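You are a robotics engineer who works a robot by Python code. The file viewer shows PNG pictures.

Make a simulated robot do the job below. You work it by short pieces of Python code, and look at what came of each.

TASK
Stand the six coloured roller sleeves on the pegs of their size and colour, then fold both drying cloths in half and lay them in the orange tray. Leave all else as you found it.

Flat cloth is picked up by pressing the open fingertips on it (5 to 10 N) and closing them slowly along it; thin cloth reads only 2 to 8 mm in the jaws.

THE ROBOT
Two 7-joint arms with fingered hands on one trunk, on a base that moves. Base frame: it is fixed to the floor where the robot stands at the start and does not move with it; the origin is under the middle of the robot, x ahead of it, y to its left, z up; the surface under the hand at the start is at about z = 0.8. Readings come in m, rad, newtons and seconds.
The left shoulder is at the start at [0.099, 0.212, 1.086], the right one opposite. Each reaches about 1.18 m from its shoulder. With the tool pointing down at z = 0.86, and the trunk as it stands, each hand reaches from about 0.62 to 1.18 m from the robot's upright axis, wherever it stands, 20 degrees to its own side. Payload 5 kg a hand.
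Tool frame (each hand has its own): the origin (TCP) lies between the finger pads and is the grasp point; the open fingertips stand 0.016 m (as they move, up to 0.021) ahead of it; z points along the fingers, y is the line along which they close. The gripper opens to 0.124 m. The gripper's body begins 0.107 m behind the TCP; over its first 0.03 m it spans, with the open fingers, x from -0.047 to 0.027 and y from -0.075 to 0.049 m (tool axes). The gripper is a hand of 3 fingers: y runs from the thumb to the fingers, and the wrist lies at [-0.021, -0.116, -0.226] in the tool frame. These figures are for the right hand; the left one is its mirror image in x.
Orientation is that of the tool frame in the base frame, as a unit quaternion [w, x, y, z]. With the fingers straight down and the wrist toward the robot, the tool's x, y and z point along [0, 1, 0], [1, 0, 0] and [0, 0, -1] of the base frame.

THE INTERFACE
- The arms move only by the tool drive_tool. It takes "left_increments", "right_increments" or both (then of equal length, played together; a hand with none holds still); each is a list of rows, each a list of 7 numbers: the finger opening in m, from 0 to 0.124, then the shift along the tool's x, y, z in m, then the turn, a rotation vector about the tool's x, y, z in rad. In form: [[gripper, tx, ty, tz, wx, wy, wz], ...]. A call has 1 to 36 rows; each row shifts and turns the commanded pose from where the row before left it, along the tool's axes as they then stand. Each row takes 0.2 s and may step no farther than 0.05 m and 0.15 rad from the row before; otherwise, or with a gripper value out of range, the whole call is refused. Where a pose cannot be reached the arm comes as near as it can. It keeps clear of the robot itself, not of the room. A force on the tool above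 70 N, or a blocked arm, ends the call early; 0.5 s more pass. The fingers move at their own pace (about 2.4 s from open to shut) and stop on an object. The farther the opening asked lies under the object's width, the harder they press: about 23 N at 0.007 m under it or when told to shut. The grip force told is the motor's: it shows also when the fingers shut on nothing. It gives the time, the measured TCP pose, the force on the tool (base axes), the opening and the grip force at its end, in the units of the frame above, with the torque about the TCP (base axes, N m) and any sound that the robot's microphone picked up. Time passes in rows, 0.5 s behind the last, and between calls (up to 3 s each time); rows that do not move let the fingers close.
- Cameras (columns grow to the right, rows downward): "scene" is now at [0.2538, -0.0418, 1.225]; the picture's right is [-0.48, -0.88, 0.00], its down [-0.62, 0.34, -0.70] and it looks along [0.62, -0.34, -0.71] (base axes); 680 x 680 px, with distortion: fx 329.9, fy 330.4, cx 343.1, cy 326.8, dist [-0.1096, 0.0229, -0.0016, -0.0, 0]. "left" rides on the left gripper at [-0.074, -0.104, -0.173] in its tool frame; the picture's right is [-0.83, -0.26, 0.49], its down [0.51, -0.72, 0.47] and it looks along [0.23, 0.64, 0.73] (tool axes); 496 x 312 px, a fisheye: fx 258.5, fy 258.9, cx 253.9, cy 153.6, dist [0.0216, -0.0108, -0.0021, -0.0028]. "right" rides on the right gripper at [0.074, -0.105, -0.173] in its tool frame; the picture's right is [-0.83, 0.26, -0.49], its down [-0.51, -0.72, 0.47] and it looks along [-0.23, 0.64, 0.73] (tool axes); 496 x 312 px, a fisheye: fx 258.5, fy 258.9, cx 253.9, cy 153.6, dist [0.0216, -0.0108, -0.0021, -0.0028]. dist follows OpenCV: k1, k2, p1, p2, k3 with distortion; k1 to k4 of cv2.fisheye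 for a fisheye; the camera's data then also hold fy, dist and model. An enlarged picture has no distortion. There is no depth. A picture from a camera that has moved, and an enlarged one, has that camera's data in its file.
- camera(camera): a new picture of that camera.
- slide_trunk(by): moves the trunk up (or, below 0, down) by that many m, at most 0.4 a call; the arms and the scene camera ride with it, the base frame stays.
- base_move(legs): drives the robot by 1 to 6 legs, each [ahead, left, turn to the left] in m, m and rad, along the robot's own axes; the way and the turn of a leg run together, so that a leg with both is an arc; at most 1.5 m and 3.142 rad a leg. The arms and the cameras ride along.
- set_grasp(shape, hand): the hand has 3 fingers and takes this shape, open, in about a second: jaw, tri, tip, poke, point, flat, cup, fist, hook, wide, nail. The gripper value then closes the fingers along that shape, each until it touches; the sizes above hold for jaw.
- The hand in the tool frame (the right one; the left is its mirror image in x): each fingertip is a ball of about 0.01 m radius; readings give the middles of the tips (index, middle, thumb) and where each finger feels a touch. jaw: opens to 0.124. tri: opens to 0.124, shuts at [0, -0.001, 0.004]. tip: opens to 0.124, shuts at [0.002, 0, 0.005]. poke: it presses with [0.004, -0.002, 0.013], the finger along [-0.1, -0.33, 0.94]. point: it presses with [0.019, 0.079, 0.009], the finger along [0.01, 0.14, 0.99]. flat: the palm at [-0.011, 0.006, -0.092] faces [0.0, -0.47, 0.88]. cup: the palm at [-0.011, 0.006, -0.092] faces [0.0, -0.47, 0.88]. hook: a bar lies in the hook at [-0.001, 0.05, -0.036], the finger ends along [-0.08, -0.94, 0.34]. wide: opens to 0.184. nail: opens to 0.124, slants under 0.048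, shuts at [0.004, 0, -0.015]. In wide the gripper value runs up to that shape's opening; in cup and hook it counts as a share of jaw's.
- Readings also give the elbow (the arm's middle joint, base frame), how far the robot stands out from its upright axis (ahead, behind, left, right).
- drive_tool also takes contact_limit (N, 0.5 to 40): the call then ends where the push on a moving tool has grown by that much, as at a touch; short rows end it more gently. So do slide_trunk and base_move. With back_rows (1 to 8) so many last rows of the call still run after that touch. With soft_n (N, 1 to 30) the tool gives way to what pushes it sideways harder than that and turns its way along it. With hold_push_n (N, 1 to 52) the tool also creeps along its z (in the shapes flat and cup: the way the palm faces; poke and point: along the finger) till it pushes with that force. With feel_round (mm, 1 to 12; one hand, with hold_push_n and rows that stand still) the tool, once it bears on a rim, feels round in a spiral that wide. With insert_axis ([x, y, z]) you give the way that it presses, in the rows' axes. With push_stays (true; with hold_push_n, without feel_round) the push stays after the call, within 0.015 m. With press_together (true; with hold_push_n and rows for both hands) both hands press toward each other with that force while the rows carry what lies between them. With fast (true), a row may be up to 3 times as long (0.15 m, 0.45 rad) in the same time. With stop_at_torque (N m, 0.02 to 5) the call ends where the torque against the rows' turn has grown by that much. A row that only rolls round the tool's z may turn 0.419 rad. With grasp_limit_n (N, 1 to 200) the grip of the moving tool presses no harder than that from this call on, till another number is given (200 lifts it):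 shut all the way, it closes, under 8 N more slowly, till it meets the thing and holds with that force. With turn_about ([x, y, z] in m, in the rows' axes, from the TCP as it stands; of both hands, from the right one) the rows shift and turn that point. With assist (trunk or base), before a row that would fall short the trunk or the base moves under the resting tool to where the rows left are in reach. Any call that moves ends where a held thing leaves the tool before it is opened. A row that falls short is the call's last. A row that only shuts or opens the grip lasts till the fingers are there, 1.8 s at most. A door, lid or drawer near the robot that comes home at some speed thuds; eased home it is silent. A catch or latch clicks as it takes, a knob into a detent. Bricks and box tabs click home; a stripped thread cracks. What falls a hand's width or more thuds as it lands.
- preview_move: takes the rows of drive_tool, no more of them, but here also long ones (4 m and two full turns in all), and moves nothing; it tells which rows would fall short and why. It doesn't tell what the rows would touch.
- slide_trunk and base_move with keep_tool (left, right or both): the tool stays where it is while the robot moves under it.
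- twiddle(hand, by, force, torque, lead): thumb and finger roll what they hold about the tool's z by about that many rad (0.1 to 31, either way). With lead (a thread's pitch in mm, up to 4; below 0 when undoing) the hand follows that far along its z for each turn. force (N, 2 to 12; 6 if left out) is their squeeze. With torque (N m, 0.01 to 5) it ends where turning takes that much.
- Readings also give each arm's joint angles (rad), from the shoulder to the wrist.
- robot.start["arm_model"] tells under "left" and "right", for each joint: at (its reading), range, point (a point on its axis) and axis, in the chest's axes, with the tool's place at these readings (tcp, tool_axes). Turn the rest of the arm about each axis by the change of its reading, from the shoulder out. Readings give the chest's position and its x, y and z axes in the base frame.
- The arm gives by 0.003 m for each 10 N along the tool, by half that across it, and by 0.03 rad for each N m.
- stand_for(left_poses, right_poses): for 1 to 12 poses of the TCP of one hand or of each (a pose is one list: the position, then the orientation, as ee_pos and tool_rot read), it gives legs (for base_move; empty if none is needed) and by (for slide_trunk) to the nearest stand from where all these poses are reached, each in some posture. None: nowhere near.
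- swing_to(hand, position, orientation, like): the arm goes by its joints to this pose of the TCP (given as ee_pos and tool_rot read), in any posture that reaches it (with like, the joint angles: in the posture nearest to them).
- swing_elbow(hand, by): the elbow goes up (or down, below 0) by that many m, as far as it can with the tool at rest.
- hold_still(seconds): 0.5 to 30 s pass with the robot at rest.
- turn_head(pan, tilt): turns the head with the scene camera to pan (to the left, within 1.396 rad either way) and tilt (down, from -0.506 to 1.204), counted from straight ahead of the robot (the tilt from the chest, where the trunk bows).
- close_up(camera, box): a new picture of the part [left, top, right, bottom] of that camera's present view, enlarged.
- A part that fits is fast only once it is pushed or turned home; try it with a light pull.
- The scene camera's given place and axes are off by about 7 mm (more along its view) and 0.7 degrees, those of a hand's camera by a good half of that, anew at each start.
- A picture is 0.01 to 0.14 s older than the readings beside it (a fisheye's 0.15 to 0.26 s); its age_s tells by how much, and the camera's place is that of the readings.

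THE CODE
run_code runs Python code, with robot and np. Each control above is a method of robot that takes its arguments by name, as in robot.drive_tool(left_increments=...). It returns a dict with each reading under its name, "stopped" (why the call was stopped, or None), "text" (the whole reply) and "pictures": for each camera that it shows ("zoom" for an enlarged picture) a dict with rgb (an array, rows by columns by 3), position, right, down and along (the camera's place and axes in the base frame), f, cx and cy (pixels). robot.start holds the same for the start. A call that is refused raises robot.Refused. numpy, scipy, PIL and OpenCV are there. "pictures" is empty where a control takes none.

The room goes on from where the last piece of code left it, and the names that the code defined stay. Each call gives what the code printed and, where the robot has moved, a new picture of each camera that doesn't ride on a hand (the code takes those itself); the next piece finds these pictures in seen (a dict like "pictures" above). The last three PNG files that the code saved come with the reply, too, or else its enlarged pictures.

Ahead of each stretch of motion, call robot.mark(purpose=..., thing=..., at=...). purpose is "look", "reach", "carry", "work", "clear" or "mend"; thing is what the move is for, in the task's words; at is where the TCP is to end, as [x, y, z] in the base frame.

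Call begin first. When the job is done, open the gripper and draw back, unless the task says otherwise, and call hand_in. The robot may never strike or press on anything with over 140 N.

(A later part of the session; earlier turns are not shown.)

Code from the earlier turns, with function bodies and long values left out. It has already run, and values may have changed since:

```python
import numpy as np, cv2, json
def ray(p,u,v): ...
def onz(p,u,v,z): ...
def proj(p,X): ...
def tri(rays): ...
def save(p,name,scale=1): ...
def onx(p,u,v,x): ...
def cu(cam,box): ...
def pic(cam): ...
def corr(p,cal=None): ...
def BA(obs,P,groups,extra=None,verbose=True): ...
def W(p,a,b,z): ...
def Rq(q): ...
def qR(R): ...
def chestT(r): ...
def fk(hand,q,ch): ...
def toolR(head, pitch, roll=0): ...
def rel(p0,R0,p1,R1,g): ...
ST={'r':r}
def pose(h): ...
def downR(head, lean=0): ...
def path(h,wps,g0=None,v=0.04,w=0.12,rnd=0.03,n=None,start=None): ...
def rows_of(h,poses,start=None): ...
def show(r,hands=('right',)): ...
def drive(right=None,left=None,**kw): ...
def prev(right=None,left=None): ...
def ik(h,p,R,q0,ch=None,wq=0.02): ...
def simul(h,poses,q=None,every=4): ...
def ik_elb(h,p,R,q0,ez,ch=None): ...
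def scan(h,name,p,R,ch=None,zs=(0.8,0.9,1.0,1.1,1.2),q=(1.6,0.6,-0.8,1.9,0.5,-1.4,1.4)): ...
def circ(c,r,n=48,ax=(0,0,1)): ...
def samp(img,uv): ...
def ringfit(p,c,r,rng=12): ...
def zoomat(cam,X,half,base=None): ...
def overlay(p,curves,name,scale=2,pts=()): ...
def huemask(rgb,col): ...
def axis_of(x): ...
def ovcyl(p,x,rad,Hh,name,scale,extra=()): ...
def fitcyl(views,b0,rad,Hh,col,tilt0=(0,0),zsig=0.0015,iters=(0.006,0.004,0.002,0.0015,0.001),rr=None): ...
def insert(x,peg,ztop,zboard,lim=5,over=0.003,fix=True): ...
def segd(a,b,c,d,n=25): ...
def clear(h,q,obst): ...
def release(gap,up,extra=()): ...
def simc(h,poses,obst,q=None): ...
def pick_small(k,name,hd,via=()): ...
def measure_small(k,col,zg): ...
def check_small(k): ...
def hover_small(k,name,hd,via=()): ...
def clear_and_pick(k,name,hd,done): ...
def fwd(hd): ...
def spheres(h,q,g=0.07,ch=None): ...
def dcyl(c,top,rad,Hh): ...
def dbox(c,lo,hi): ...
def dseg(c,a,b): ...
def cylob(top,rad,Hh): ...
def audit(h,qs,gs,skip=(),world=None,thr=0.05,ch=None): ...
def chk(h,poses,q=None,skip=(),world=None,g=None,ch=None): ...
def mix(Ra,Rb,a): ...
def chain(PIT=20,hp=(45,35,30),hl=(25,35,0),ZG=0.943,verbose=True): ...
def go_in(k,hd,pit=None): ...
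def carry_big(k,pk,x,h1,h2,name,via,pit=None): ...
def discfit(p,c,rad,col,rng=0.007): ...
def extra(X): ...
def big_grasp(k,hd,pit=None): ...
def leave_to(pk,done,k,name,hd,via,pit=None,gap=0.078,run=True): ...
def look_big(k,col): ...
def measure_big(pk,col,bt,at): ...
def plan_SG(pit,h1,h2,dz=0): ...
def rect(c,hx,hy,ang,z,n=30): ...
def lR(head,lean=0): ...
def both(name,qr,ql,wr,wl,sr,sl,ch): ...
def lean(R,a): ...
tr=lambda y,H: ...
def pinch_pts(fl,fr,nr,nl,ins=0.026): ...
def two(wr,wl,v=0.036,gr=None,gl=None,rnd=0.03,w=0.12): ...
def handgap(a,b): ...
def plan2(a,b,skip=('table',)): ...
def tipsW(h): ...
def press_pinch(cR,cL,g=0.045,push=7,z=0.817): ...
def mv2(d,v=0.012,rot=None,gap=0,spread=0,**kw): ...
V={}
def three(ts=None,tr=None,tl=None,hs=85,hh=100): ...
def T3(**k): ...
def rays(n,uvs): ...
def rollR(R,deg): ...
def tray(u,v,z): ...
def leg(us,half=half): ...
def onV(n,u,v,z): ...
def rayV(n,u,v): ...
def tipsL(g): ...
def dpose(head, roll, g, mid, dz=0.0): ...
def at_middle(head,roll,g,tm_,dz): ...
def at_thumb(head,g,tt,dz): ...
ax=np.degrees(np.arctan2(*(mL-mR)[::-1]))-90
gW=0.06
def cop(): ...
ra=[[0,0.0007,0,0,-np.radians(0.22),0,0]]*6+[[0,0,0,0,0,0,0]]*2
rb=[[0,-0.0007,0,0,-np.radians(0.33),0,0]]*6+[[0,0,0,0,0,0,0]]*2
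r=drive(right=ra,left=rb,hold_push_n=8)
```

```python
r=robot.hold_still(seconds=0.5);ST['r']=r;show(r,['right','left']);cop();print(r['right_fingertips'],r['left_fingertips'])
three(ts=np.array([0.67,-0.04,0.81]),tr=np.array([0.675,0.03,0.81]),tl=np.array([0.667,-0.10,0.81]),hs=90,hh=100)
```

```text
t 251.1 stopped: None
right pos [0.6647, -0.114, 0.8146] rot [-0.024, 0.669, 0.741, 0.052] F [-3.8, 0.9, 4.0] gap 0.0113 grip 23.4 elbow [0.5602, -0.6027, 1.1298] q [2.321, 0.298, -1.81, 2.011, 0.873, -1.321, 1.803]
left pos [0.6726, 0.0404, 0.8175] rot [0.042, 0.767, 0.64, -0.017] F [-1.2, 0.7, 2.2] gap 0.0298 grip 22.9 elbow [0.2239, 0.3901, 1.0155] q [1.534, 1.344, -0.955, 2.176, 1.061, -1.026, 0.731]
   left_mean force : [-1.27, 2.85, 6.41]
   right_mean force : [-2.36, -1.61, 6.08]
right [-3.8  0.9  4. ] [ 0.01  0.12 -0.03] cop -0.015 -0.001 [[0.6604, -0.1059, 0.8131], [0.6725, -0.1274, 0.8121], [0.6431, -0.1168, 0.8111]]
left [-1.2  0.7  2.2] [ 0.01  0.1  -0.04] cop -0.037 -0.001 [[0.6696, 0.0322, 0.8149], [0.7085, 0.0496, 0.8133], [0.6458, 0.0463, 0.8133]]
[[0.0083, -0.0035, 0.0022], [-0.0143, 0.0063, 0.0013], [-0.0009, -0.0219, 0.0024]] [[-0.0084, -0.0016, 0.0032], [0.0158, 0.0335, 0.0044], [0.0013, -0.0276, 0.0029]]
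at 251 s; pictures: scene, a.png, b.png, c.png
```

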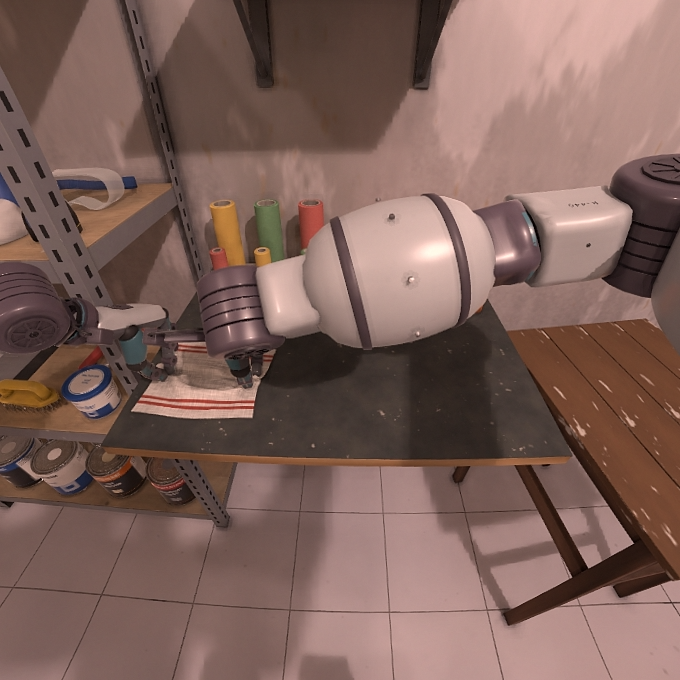

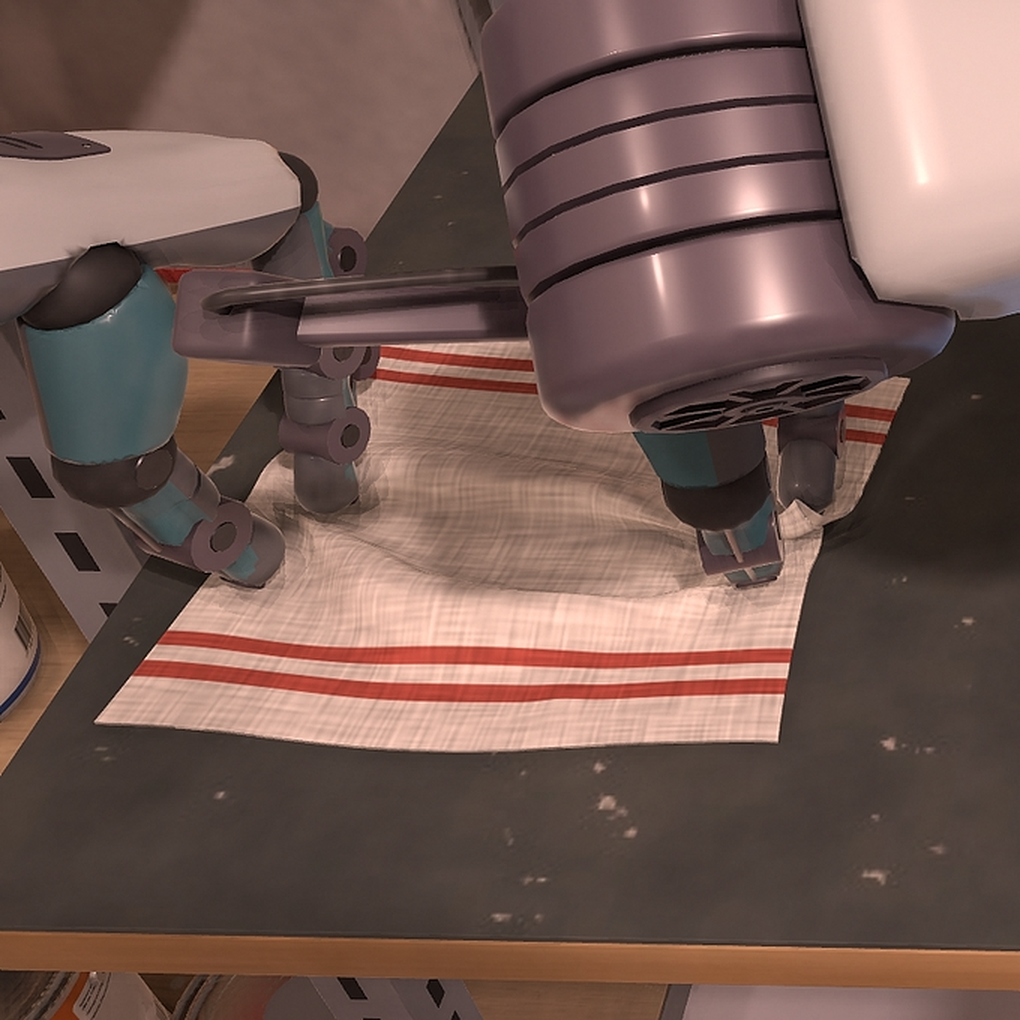

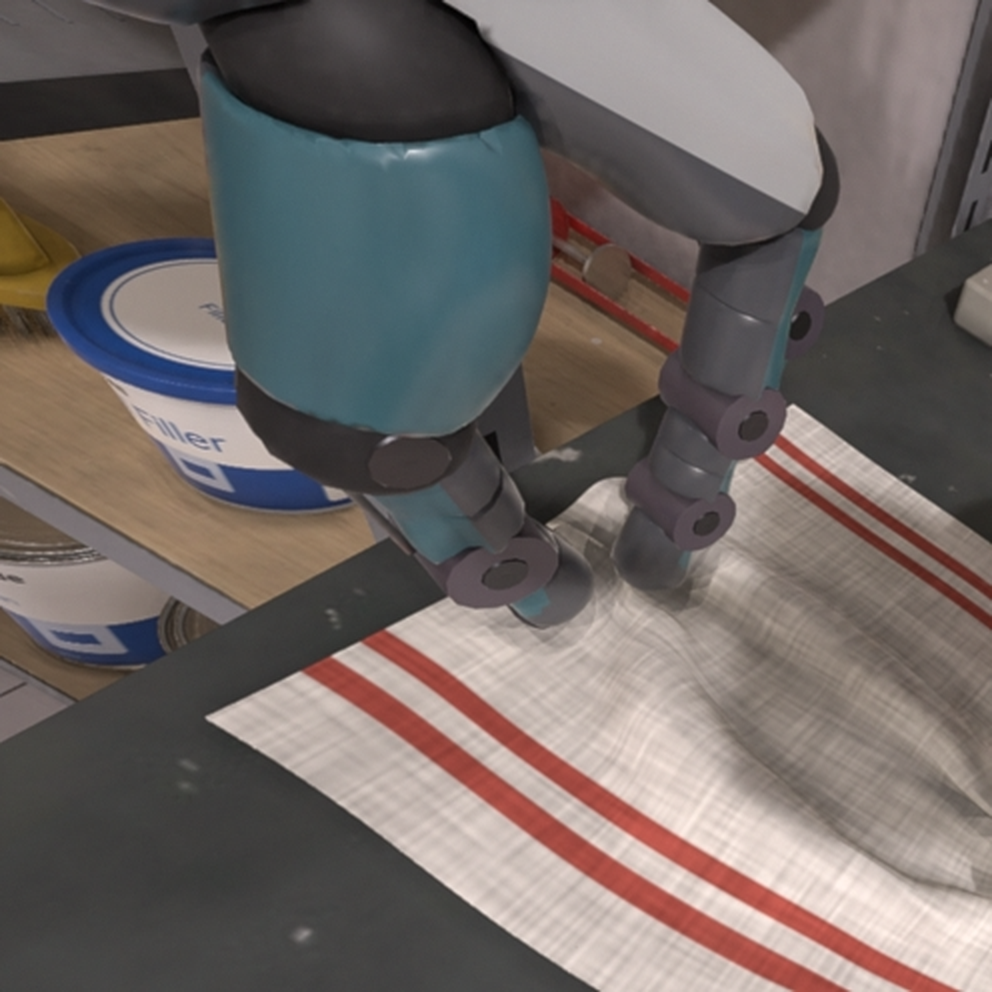

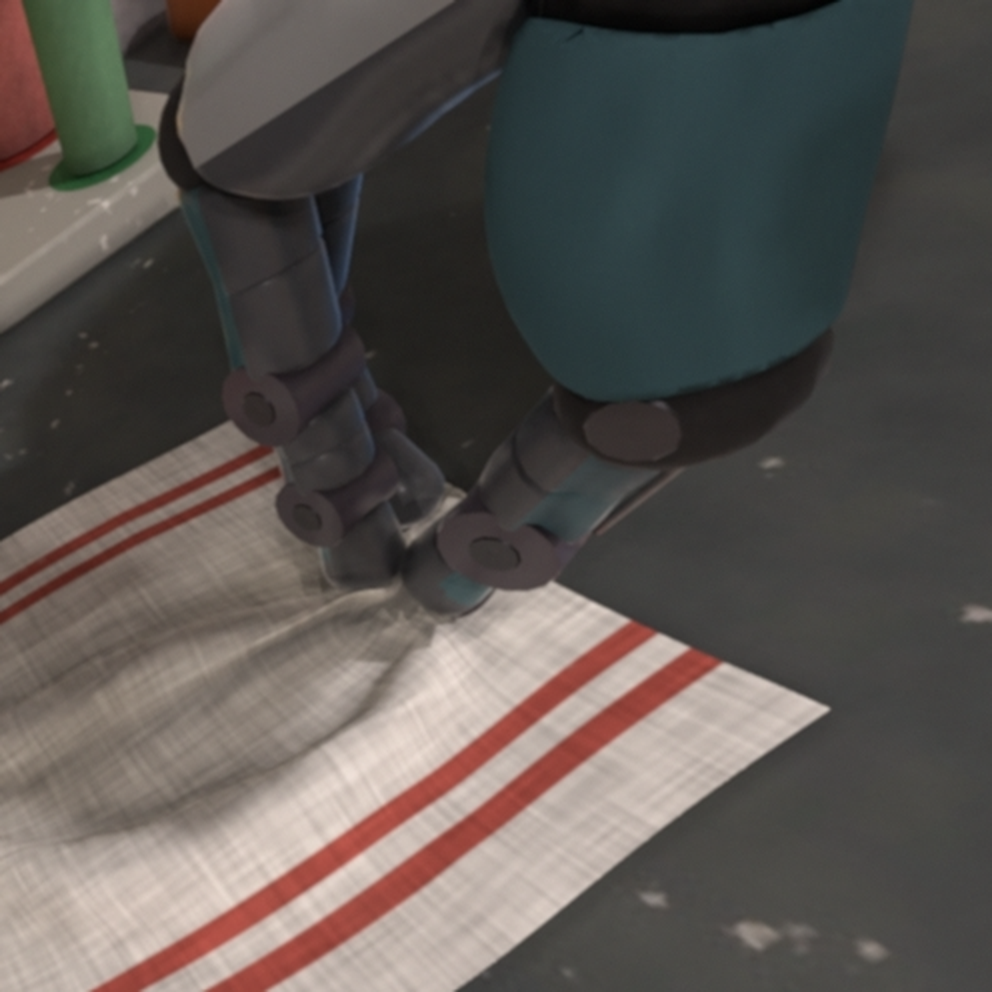

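```python
r=robot.hold_still(seconds=0.5);ST['r']=r;show(r,['right','left']);cop();print(r['right_fingertips'],r['left_fingertips'])
three(ts=np.array([0.67,-0.04,0.81]),tr=np.array([0.675,0.03,0.81]),tl=np.array([0.667,-0.10,0.81]),hs=90,hh=100)
```

```text
t 253.7 stopped: None
right pos [0.6651, -0.114, 0.8146] rot [-0.024, 0.669, 0.741, 0.053] F [-1.7, 1.0, 4.1] gap 0.0 grip 22.7 elbow [0.5602, -0.6027, 1.1298] q [2.321, 0.298, -1.81, 2.012, 0.869, -1.323, 1.806]
left pos [0.673, 0.0379, 0.8141] rot [0.045, 0.767, 0.639, -0.016] F [-1.8, -0.8, 2.5] gap 0.0071 grip 22.8 elbow [0.2236, 0.3909, 1.0199] q [1.531, 1.346, -0.955, 2.178, 1.052, -1.016, 0.74]
   left_mean force : [-1.6, -0.44, 3.22]
   right_mean force : [-2.56, 0.79, 5.0]
right [-1.7  1.   4.1] [ 0.02  0.12 -0.02] cop -0.023 0.001 [[0.6628, -0.1041, 0.813], [0.6649, -0.1302, 0.8102], [0.6479, -0.1173, 0.811]]
left [-1.8 -0.8  2.5] [-0.02  0.07  0.01] cop -0.016 -0.003 [[0.667, 0.0289, 0.8121], [0.6917, 0.0504, 0.8114], [0.661, 0.0411, 0.8119]]
[[0.0099, -0.0014, 0.0026], [-0.0165, -0.002, 0.0026], [-0.0019, -0.0176, 0.0026]] [[-0.0097, -0.0044, 0.0026], [0.0159, 0.016, 0.0022], [0.0011, -0.0125, 0.0015]]
at 254 s; pictures: scene, a.png, b.png, c.png
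```

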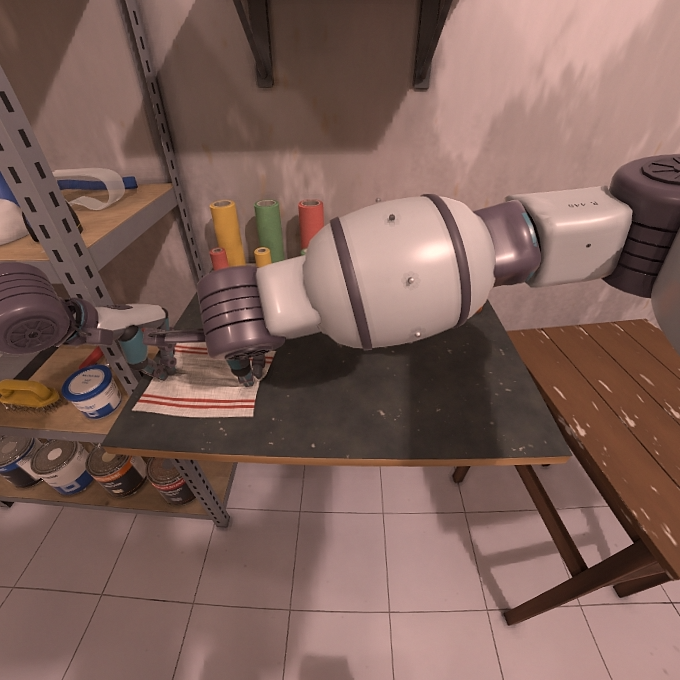

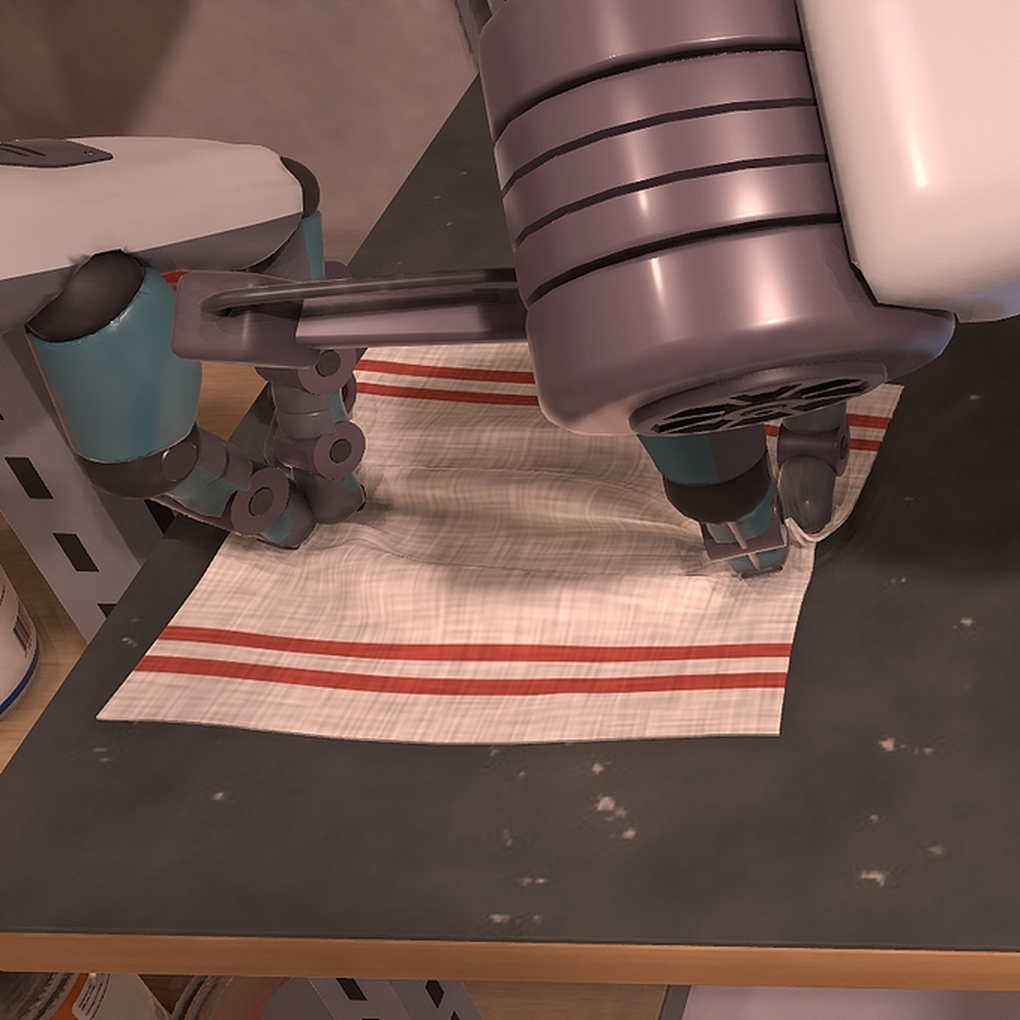

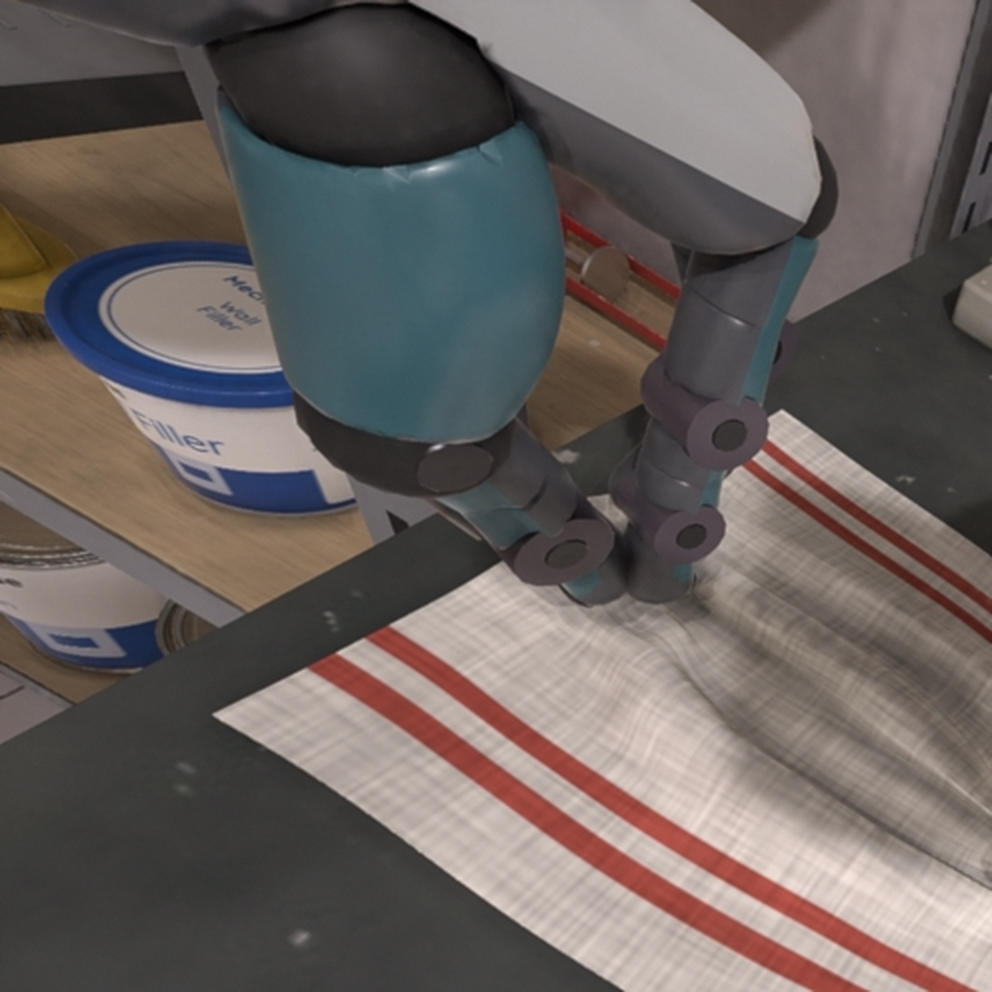

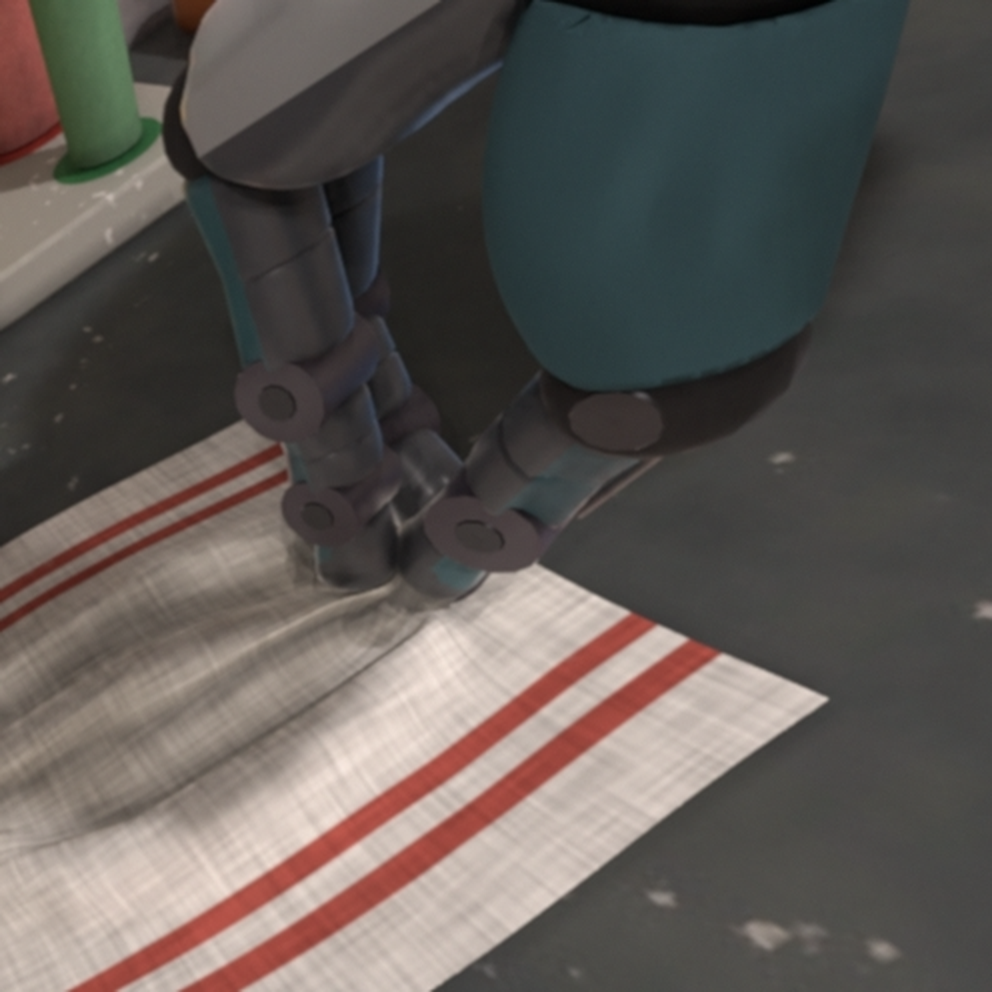

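```python
print('near-left',onV('s',96,717,0.7995),'near-right',onV('s',779,735,0.7995),'far-right',onV('s',902,386,0.7995),'far-left',onV('r',780,410,0.7995))
V['s']=zoomat('scene',np.array([0.66,-0.125,0.81]),30);V['r']=zoomat('right',np.array([0.675,0.05,0.81]),35);V['l']=zoomat('left',np.array([0.66,-0.125,0.81]),35)
save(V['s'],'a.png',1.5);save(V['r'],'b.png',2);save(V['l'],'c.png',2)
```

```text
near-left [0.5884 0.0713 0.7995] near-right [ 0.5822 -0.1376  0.7995] far-right [ 0.7365 -0.1505  0.7995] far-left [0.7688 0.0554 0.7995]
at 254 s; pictures: a.png, b.png, c.png
```

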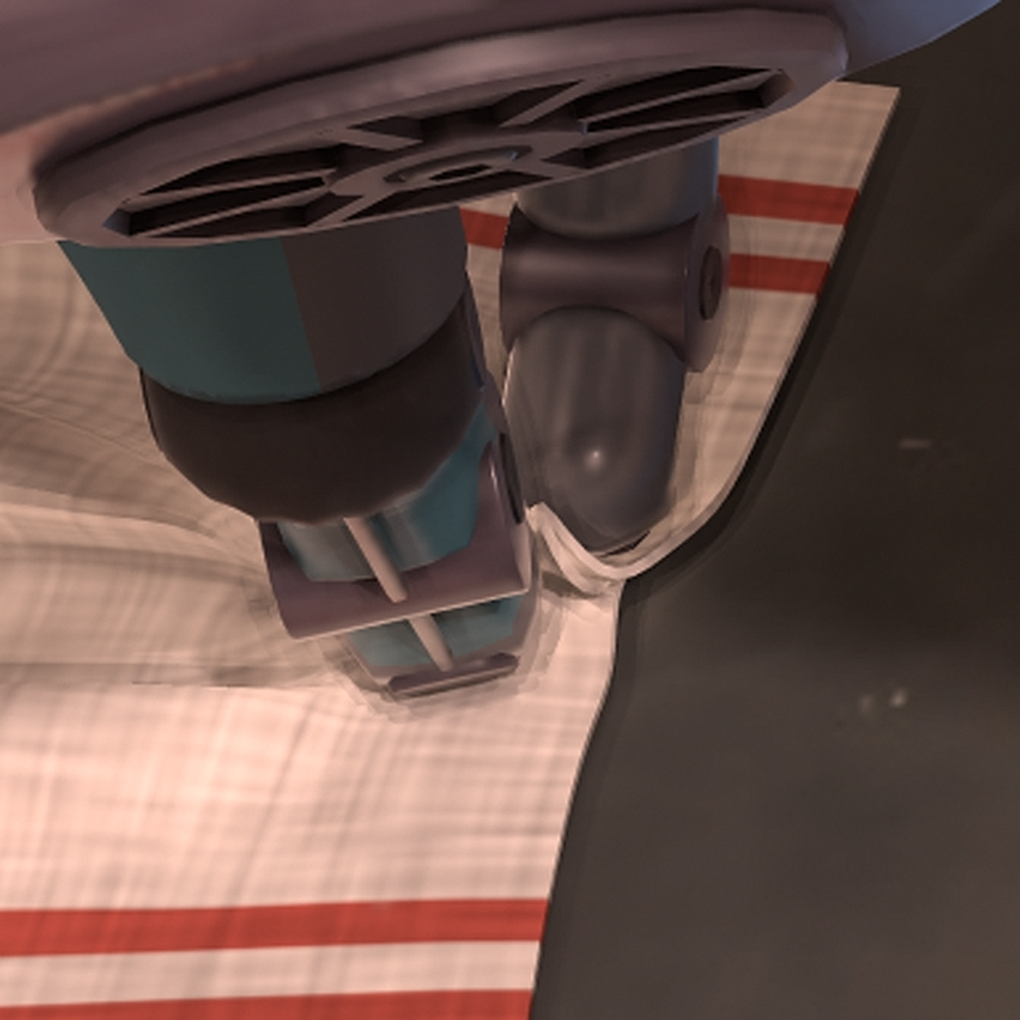

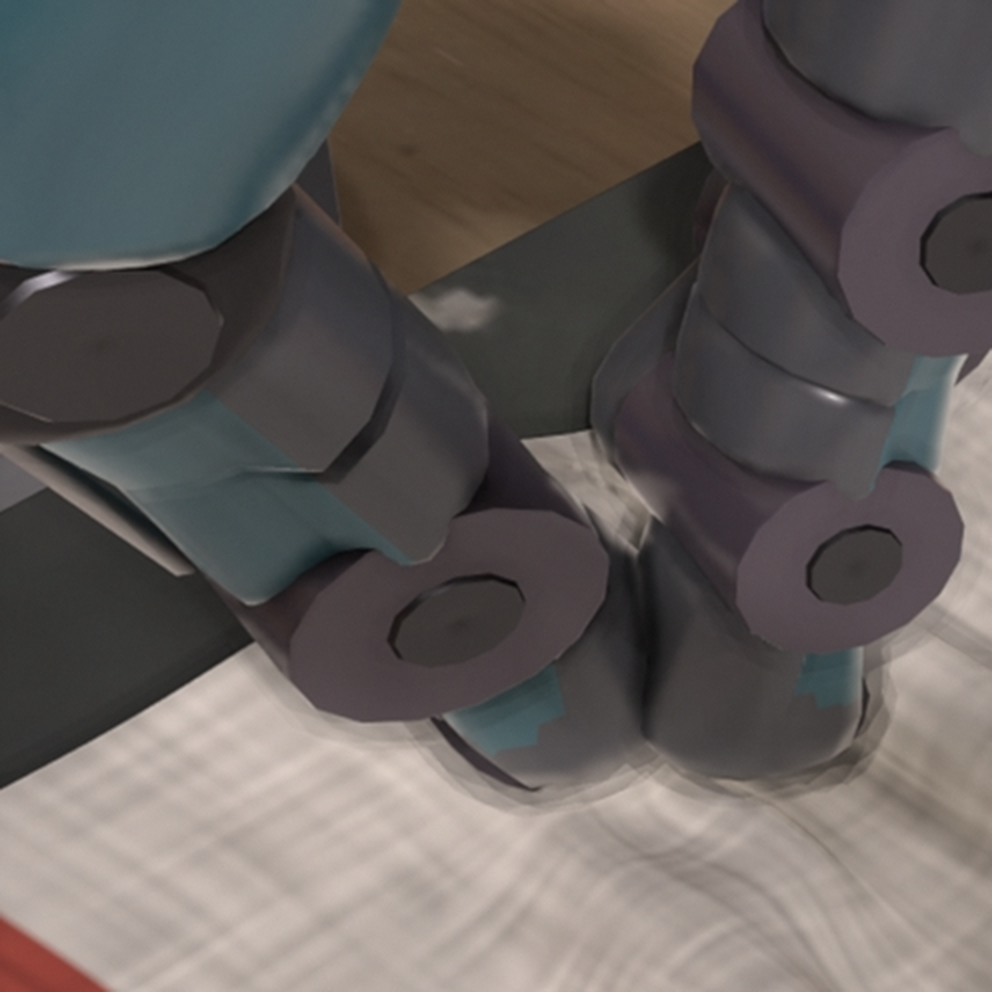

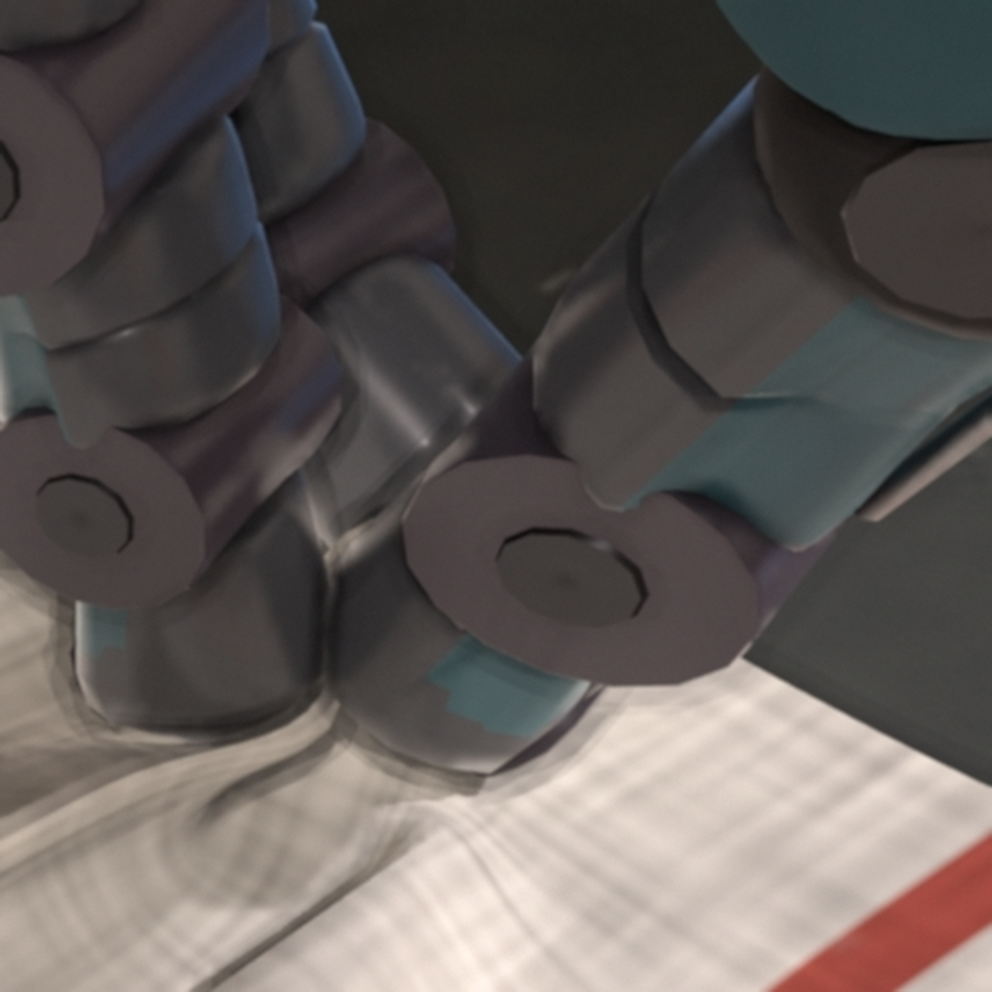

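```python
robot.mark(purpose="work",thing="white drying cloth",at=[0.673,0.036,0.855])
r=mv2(np.array([0,0,0.04]),v=0.008,spread=-0.002);cop();print(r['right_fingertips'],r['left_fingertips'])
three(ts=np.array([0.67,-0.04,0.83]),tr=np.array([0.675,0.02,0.83]),tl=np.array([0.667,-0.09,0.83]),hs=90,hh=110)
```

```text
t 255.1 stopped: stopped in row 5 (left hand): the held thing left the tool; the commanded pose is now the measured one
right pos [0.6666, -0.1153, 0.8271] rot [-0.024, 0.669, 0.741, 0.053] F [0.1, 0.6, 0.4] gap 0.0 grip 22.7 elbow [0.559, -0.6029, 1.1367] q [2.328, 0.304, -1.791, 2.016, 0.883, -1.335, 1.792]
left pos [0.6767, 0.0407, 0.8271] rot [0.045, 0.767, 0.639, -0.016] F [-0.4, -0.5, -0.2] gap 0.0002 grip 0.0 elbow [0.2194, 0.3887, 1.0191] q [1.539, 1.347, -0.937, 2.18, 1.073, -1.035, 0.728]
   left joints allow a turn about the tool's z of : [3.665, -2.094]
   right joints allow a turn about the tool's z of : [1.571, -1.047]
   stopped in row 5 (left hand) : the held thing left the tool; the commanded pose is now the measured one
right [0.1 0.6 0.4] [-0.02 -0.03  0.02] cop 0.071 -0.074 [[0.6643, -0.1054, 0.8255], [0.6677, -0.1314, 0.8231], [0.6513, -0.119, 0.8246]]
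left [-0.4 -0.5 -0.2] [-0.01  0.    0.  ] cop -0.032 0.01 [[0.6772, 0.0317, 0.8226], [0.6941, 0.0524, 0.8215], [0.6656, 0.0444, 0.8229]]
[[0.0099, -0.0014, 0.0026], [-0.0165, -0.0007, 0.0022], [-0.0023, -0.0157, 0.0015]] [[-0.0084, 0.0019, 0.0053], [0.0151, 0.0147, 0.0051], [0.0019, -0.0118, 0.0035]]
at 255 s; pictures: scene, a.png, b.png, c.png
```

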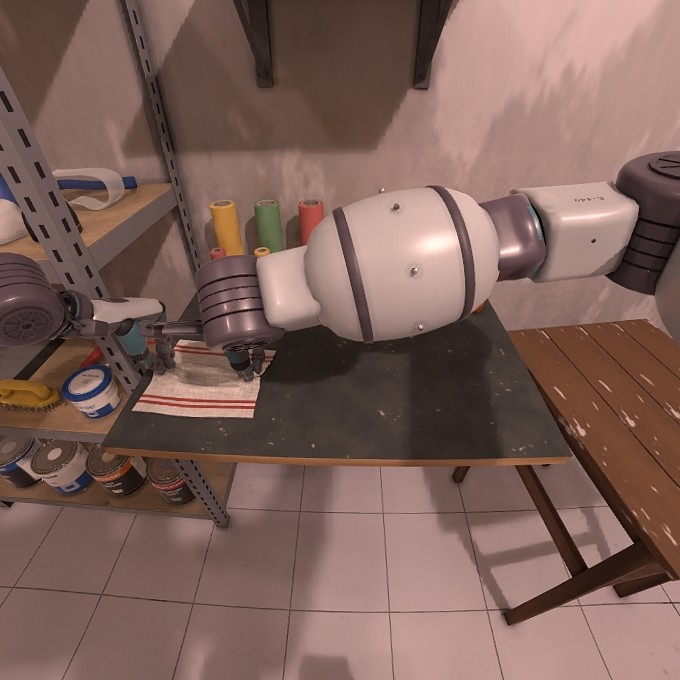

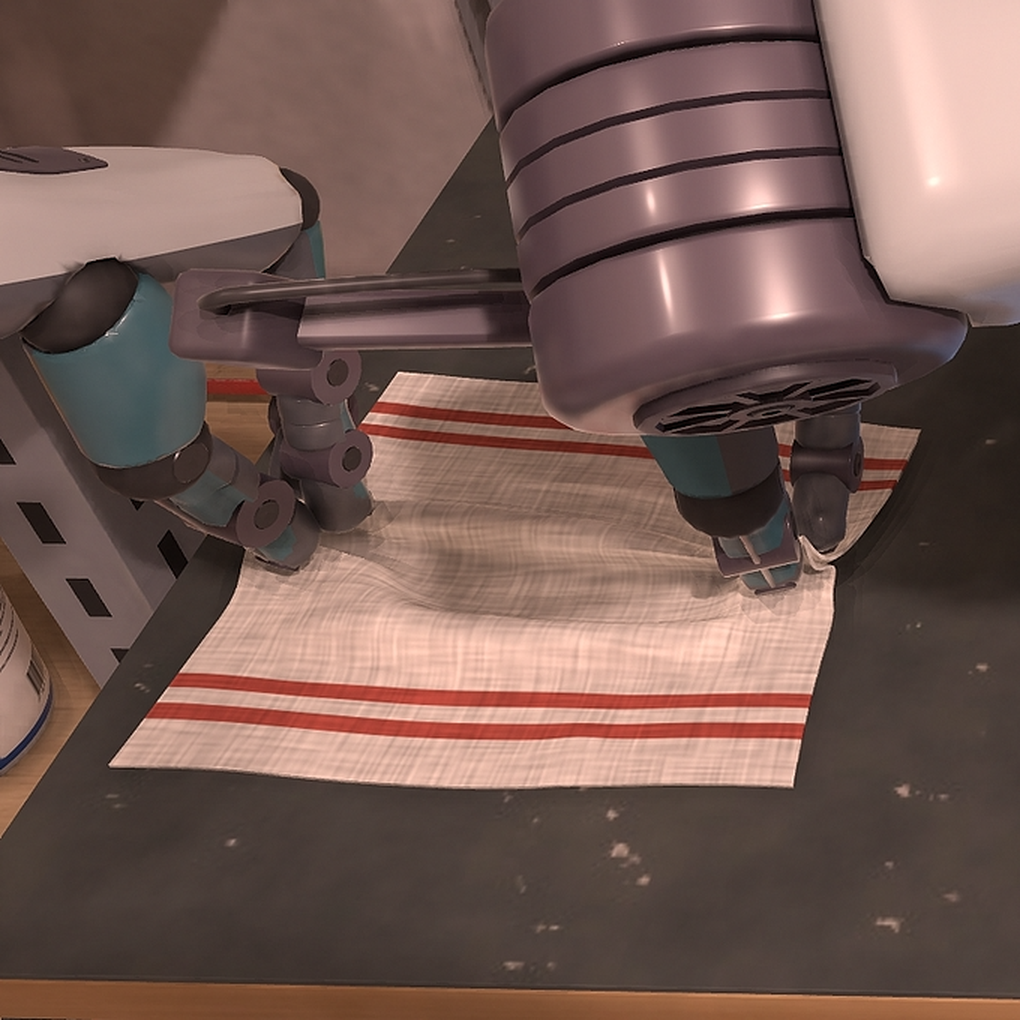

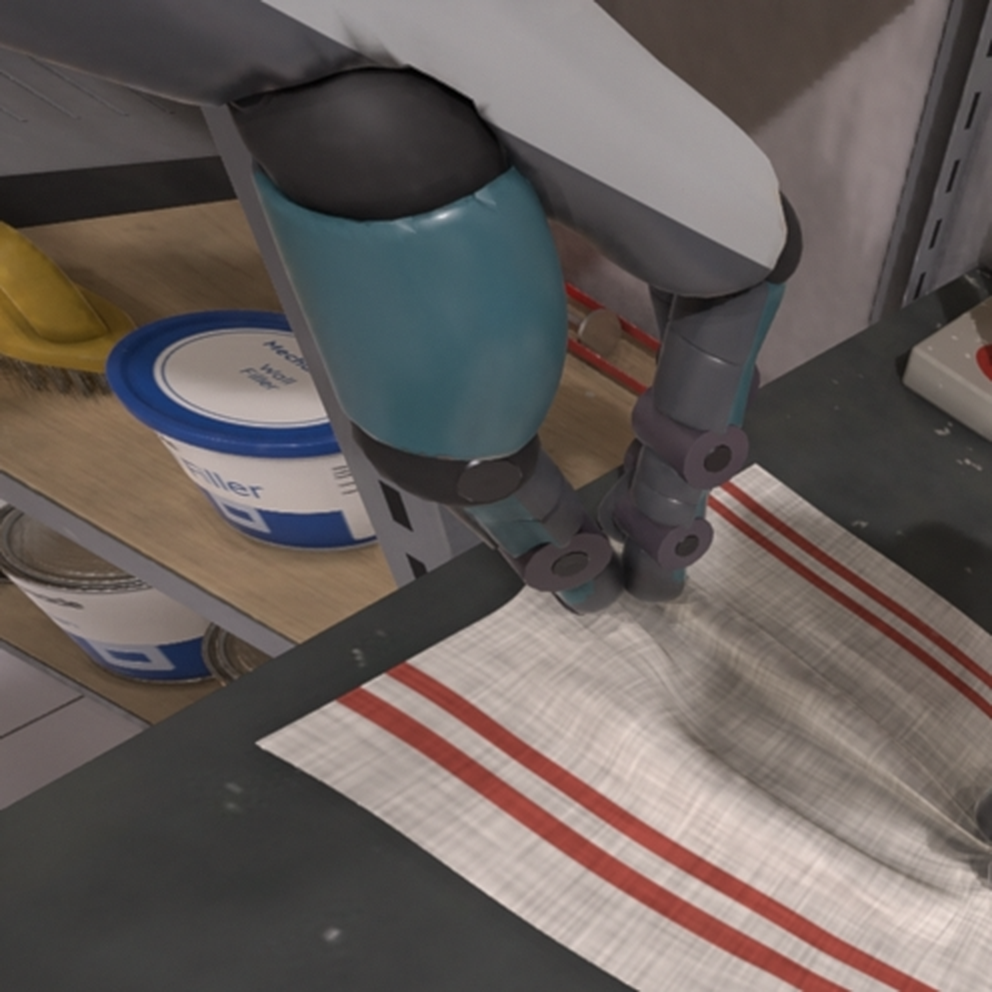

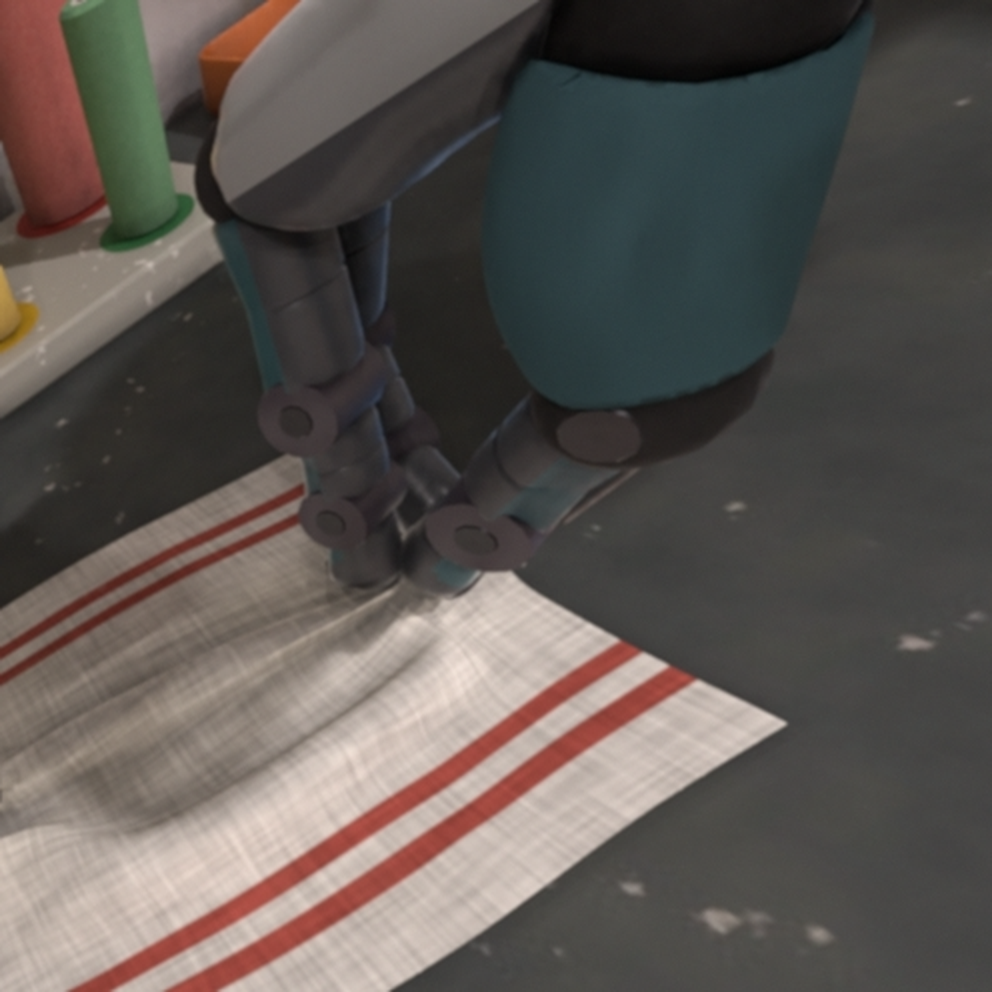

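```python
pl_,Rl_=pose('left')
WL=rollR(downR(ax-16,1),0)
tgt=np.array([0.674,0.043,0.843])
b=path('left',[(pl_+[0,0,0.012],mix(Rl_,WL,0.5),0.03),(tgt,WL,gW)],g0=0.01,n=6,rnd=0.004)
handgap([pose('right')+(0,)]*len(b),b);chk('left',b,skip=('table',))
robot.mark(purpose="mend",thing="white drying cloth",at=np.round(tgt,3).tolist())
r=drive(left=rows_of('left',b));cop()
three(ts=np.array([0.68,0.02,0.82]),tr=np.array([0.675,0.04,0.82]),tl=np.array([0.675,0.01,0.81]),hs=60,hh=100)
```

```text
between hands (0.018, 'cam', 'cam', 0)
  near: {'rack': (0.023, 'palm', 1)} | joint margin 0.33 j4 | max step 0.05 | q [ 1.59  1.33 -0.93  2.16  1.16 -1.09  0.53] elb [0.23 0.39 1.02]
t 257.2 stopped: None
left pos [0.6719, 0.0421, 0.8428] rot [0.007, 0.81, 0.586, 0.006] F [0.0, -0.1, -0.4] gap 0.0263 grip 0.0 elbow [0.2298, 0.3885, 1.0208] q [1.583, 1.332, -0.929, 2.168, 1.152, -1.093, 0.536]
   left joints allow a turn about the tool's z of : [3.491, -2.269]
right [-0.7  0.6 -0.2] [-0.02 -0.01 -0.01] cop -0.106 0.148 [[0.6646, -0.1056, 0.8261], [0.668, -0.1316, 0.8237], [0.6516, -0.1192, 0.8252]]
left [ 0.  -0.1 -0.4] [ 0.02 -0.02  0.01] cop -0.05 -0.054 [[0.6918, 0.0264, 0.8384], [0.6995, 0.0495, 0.8393], [0.6475, 0.0497, 0.8381]]
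at 258 s; pictures: scene, a.png, b.png, c.png
```

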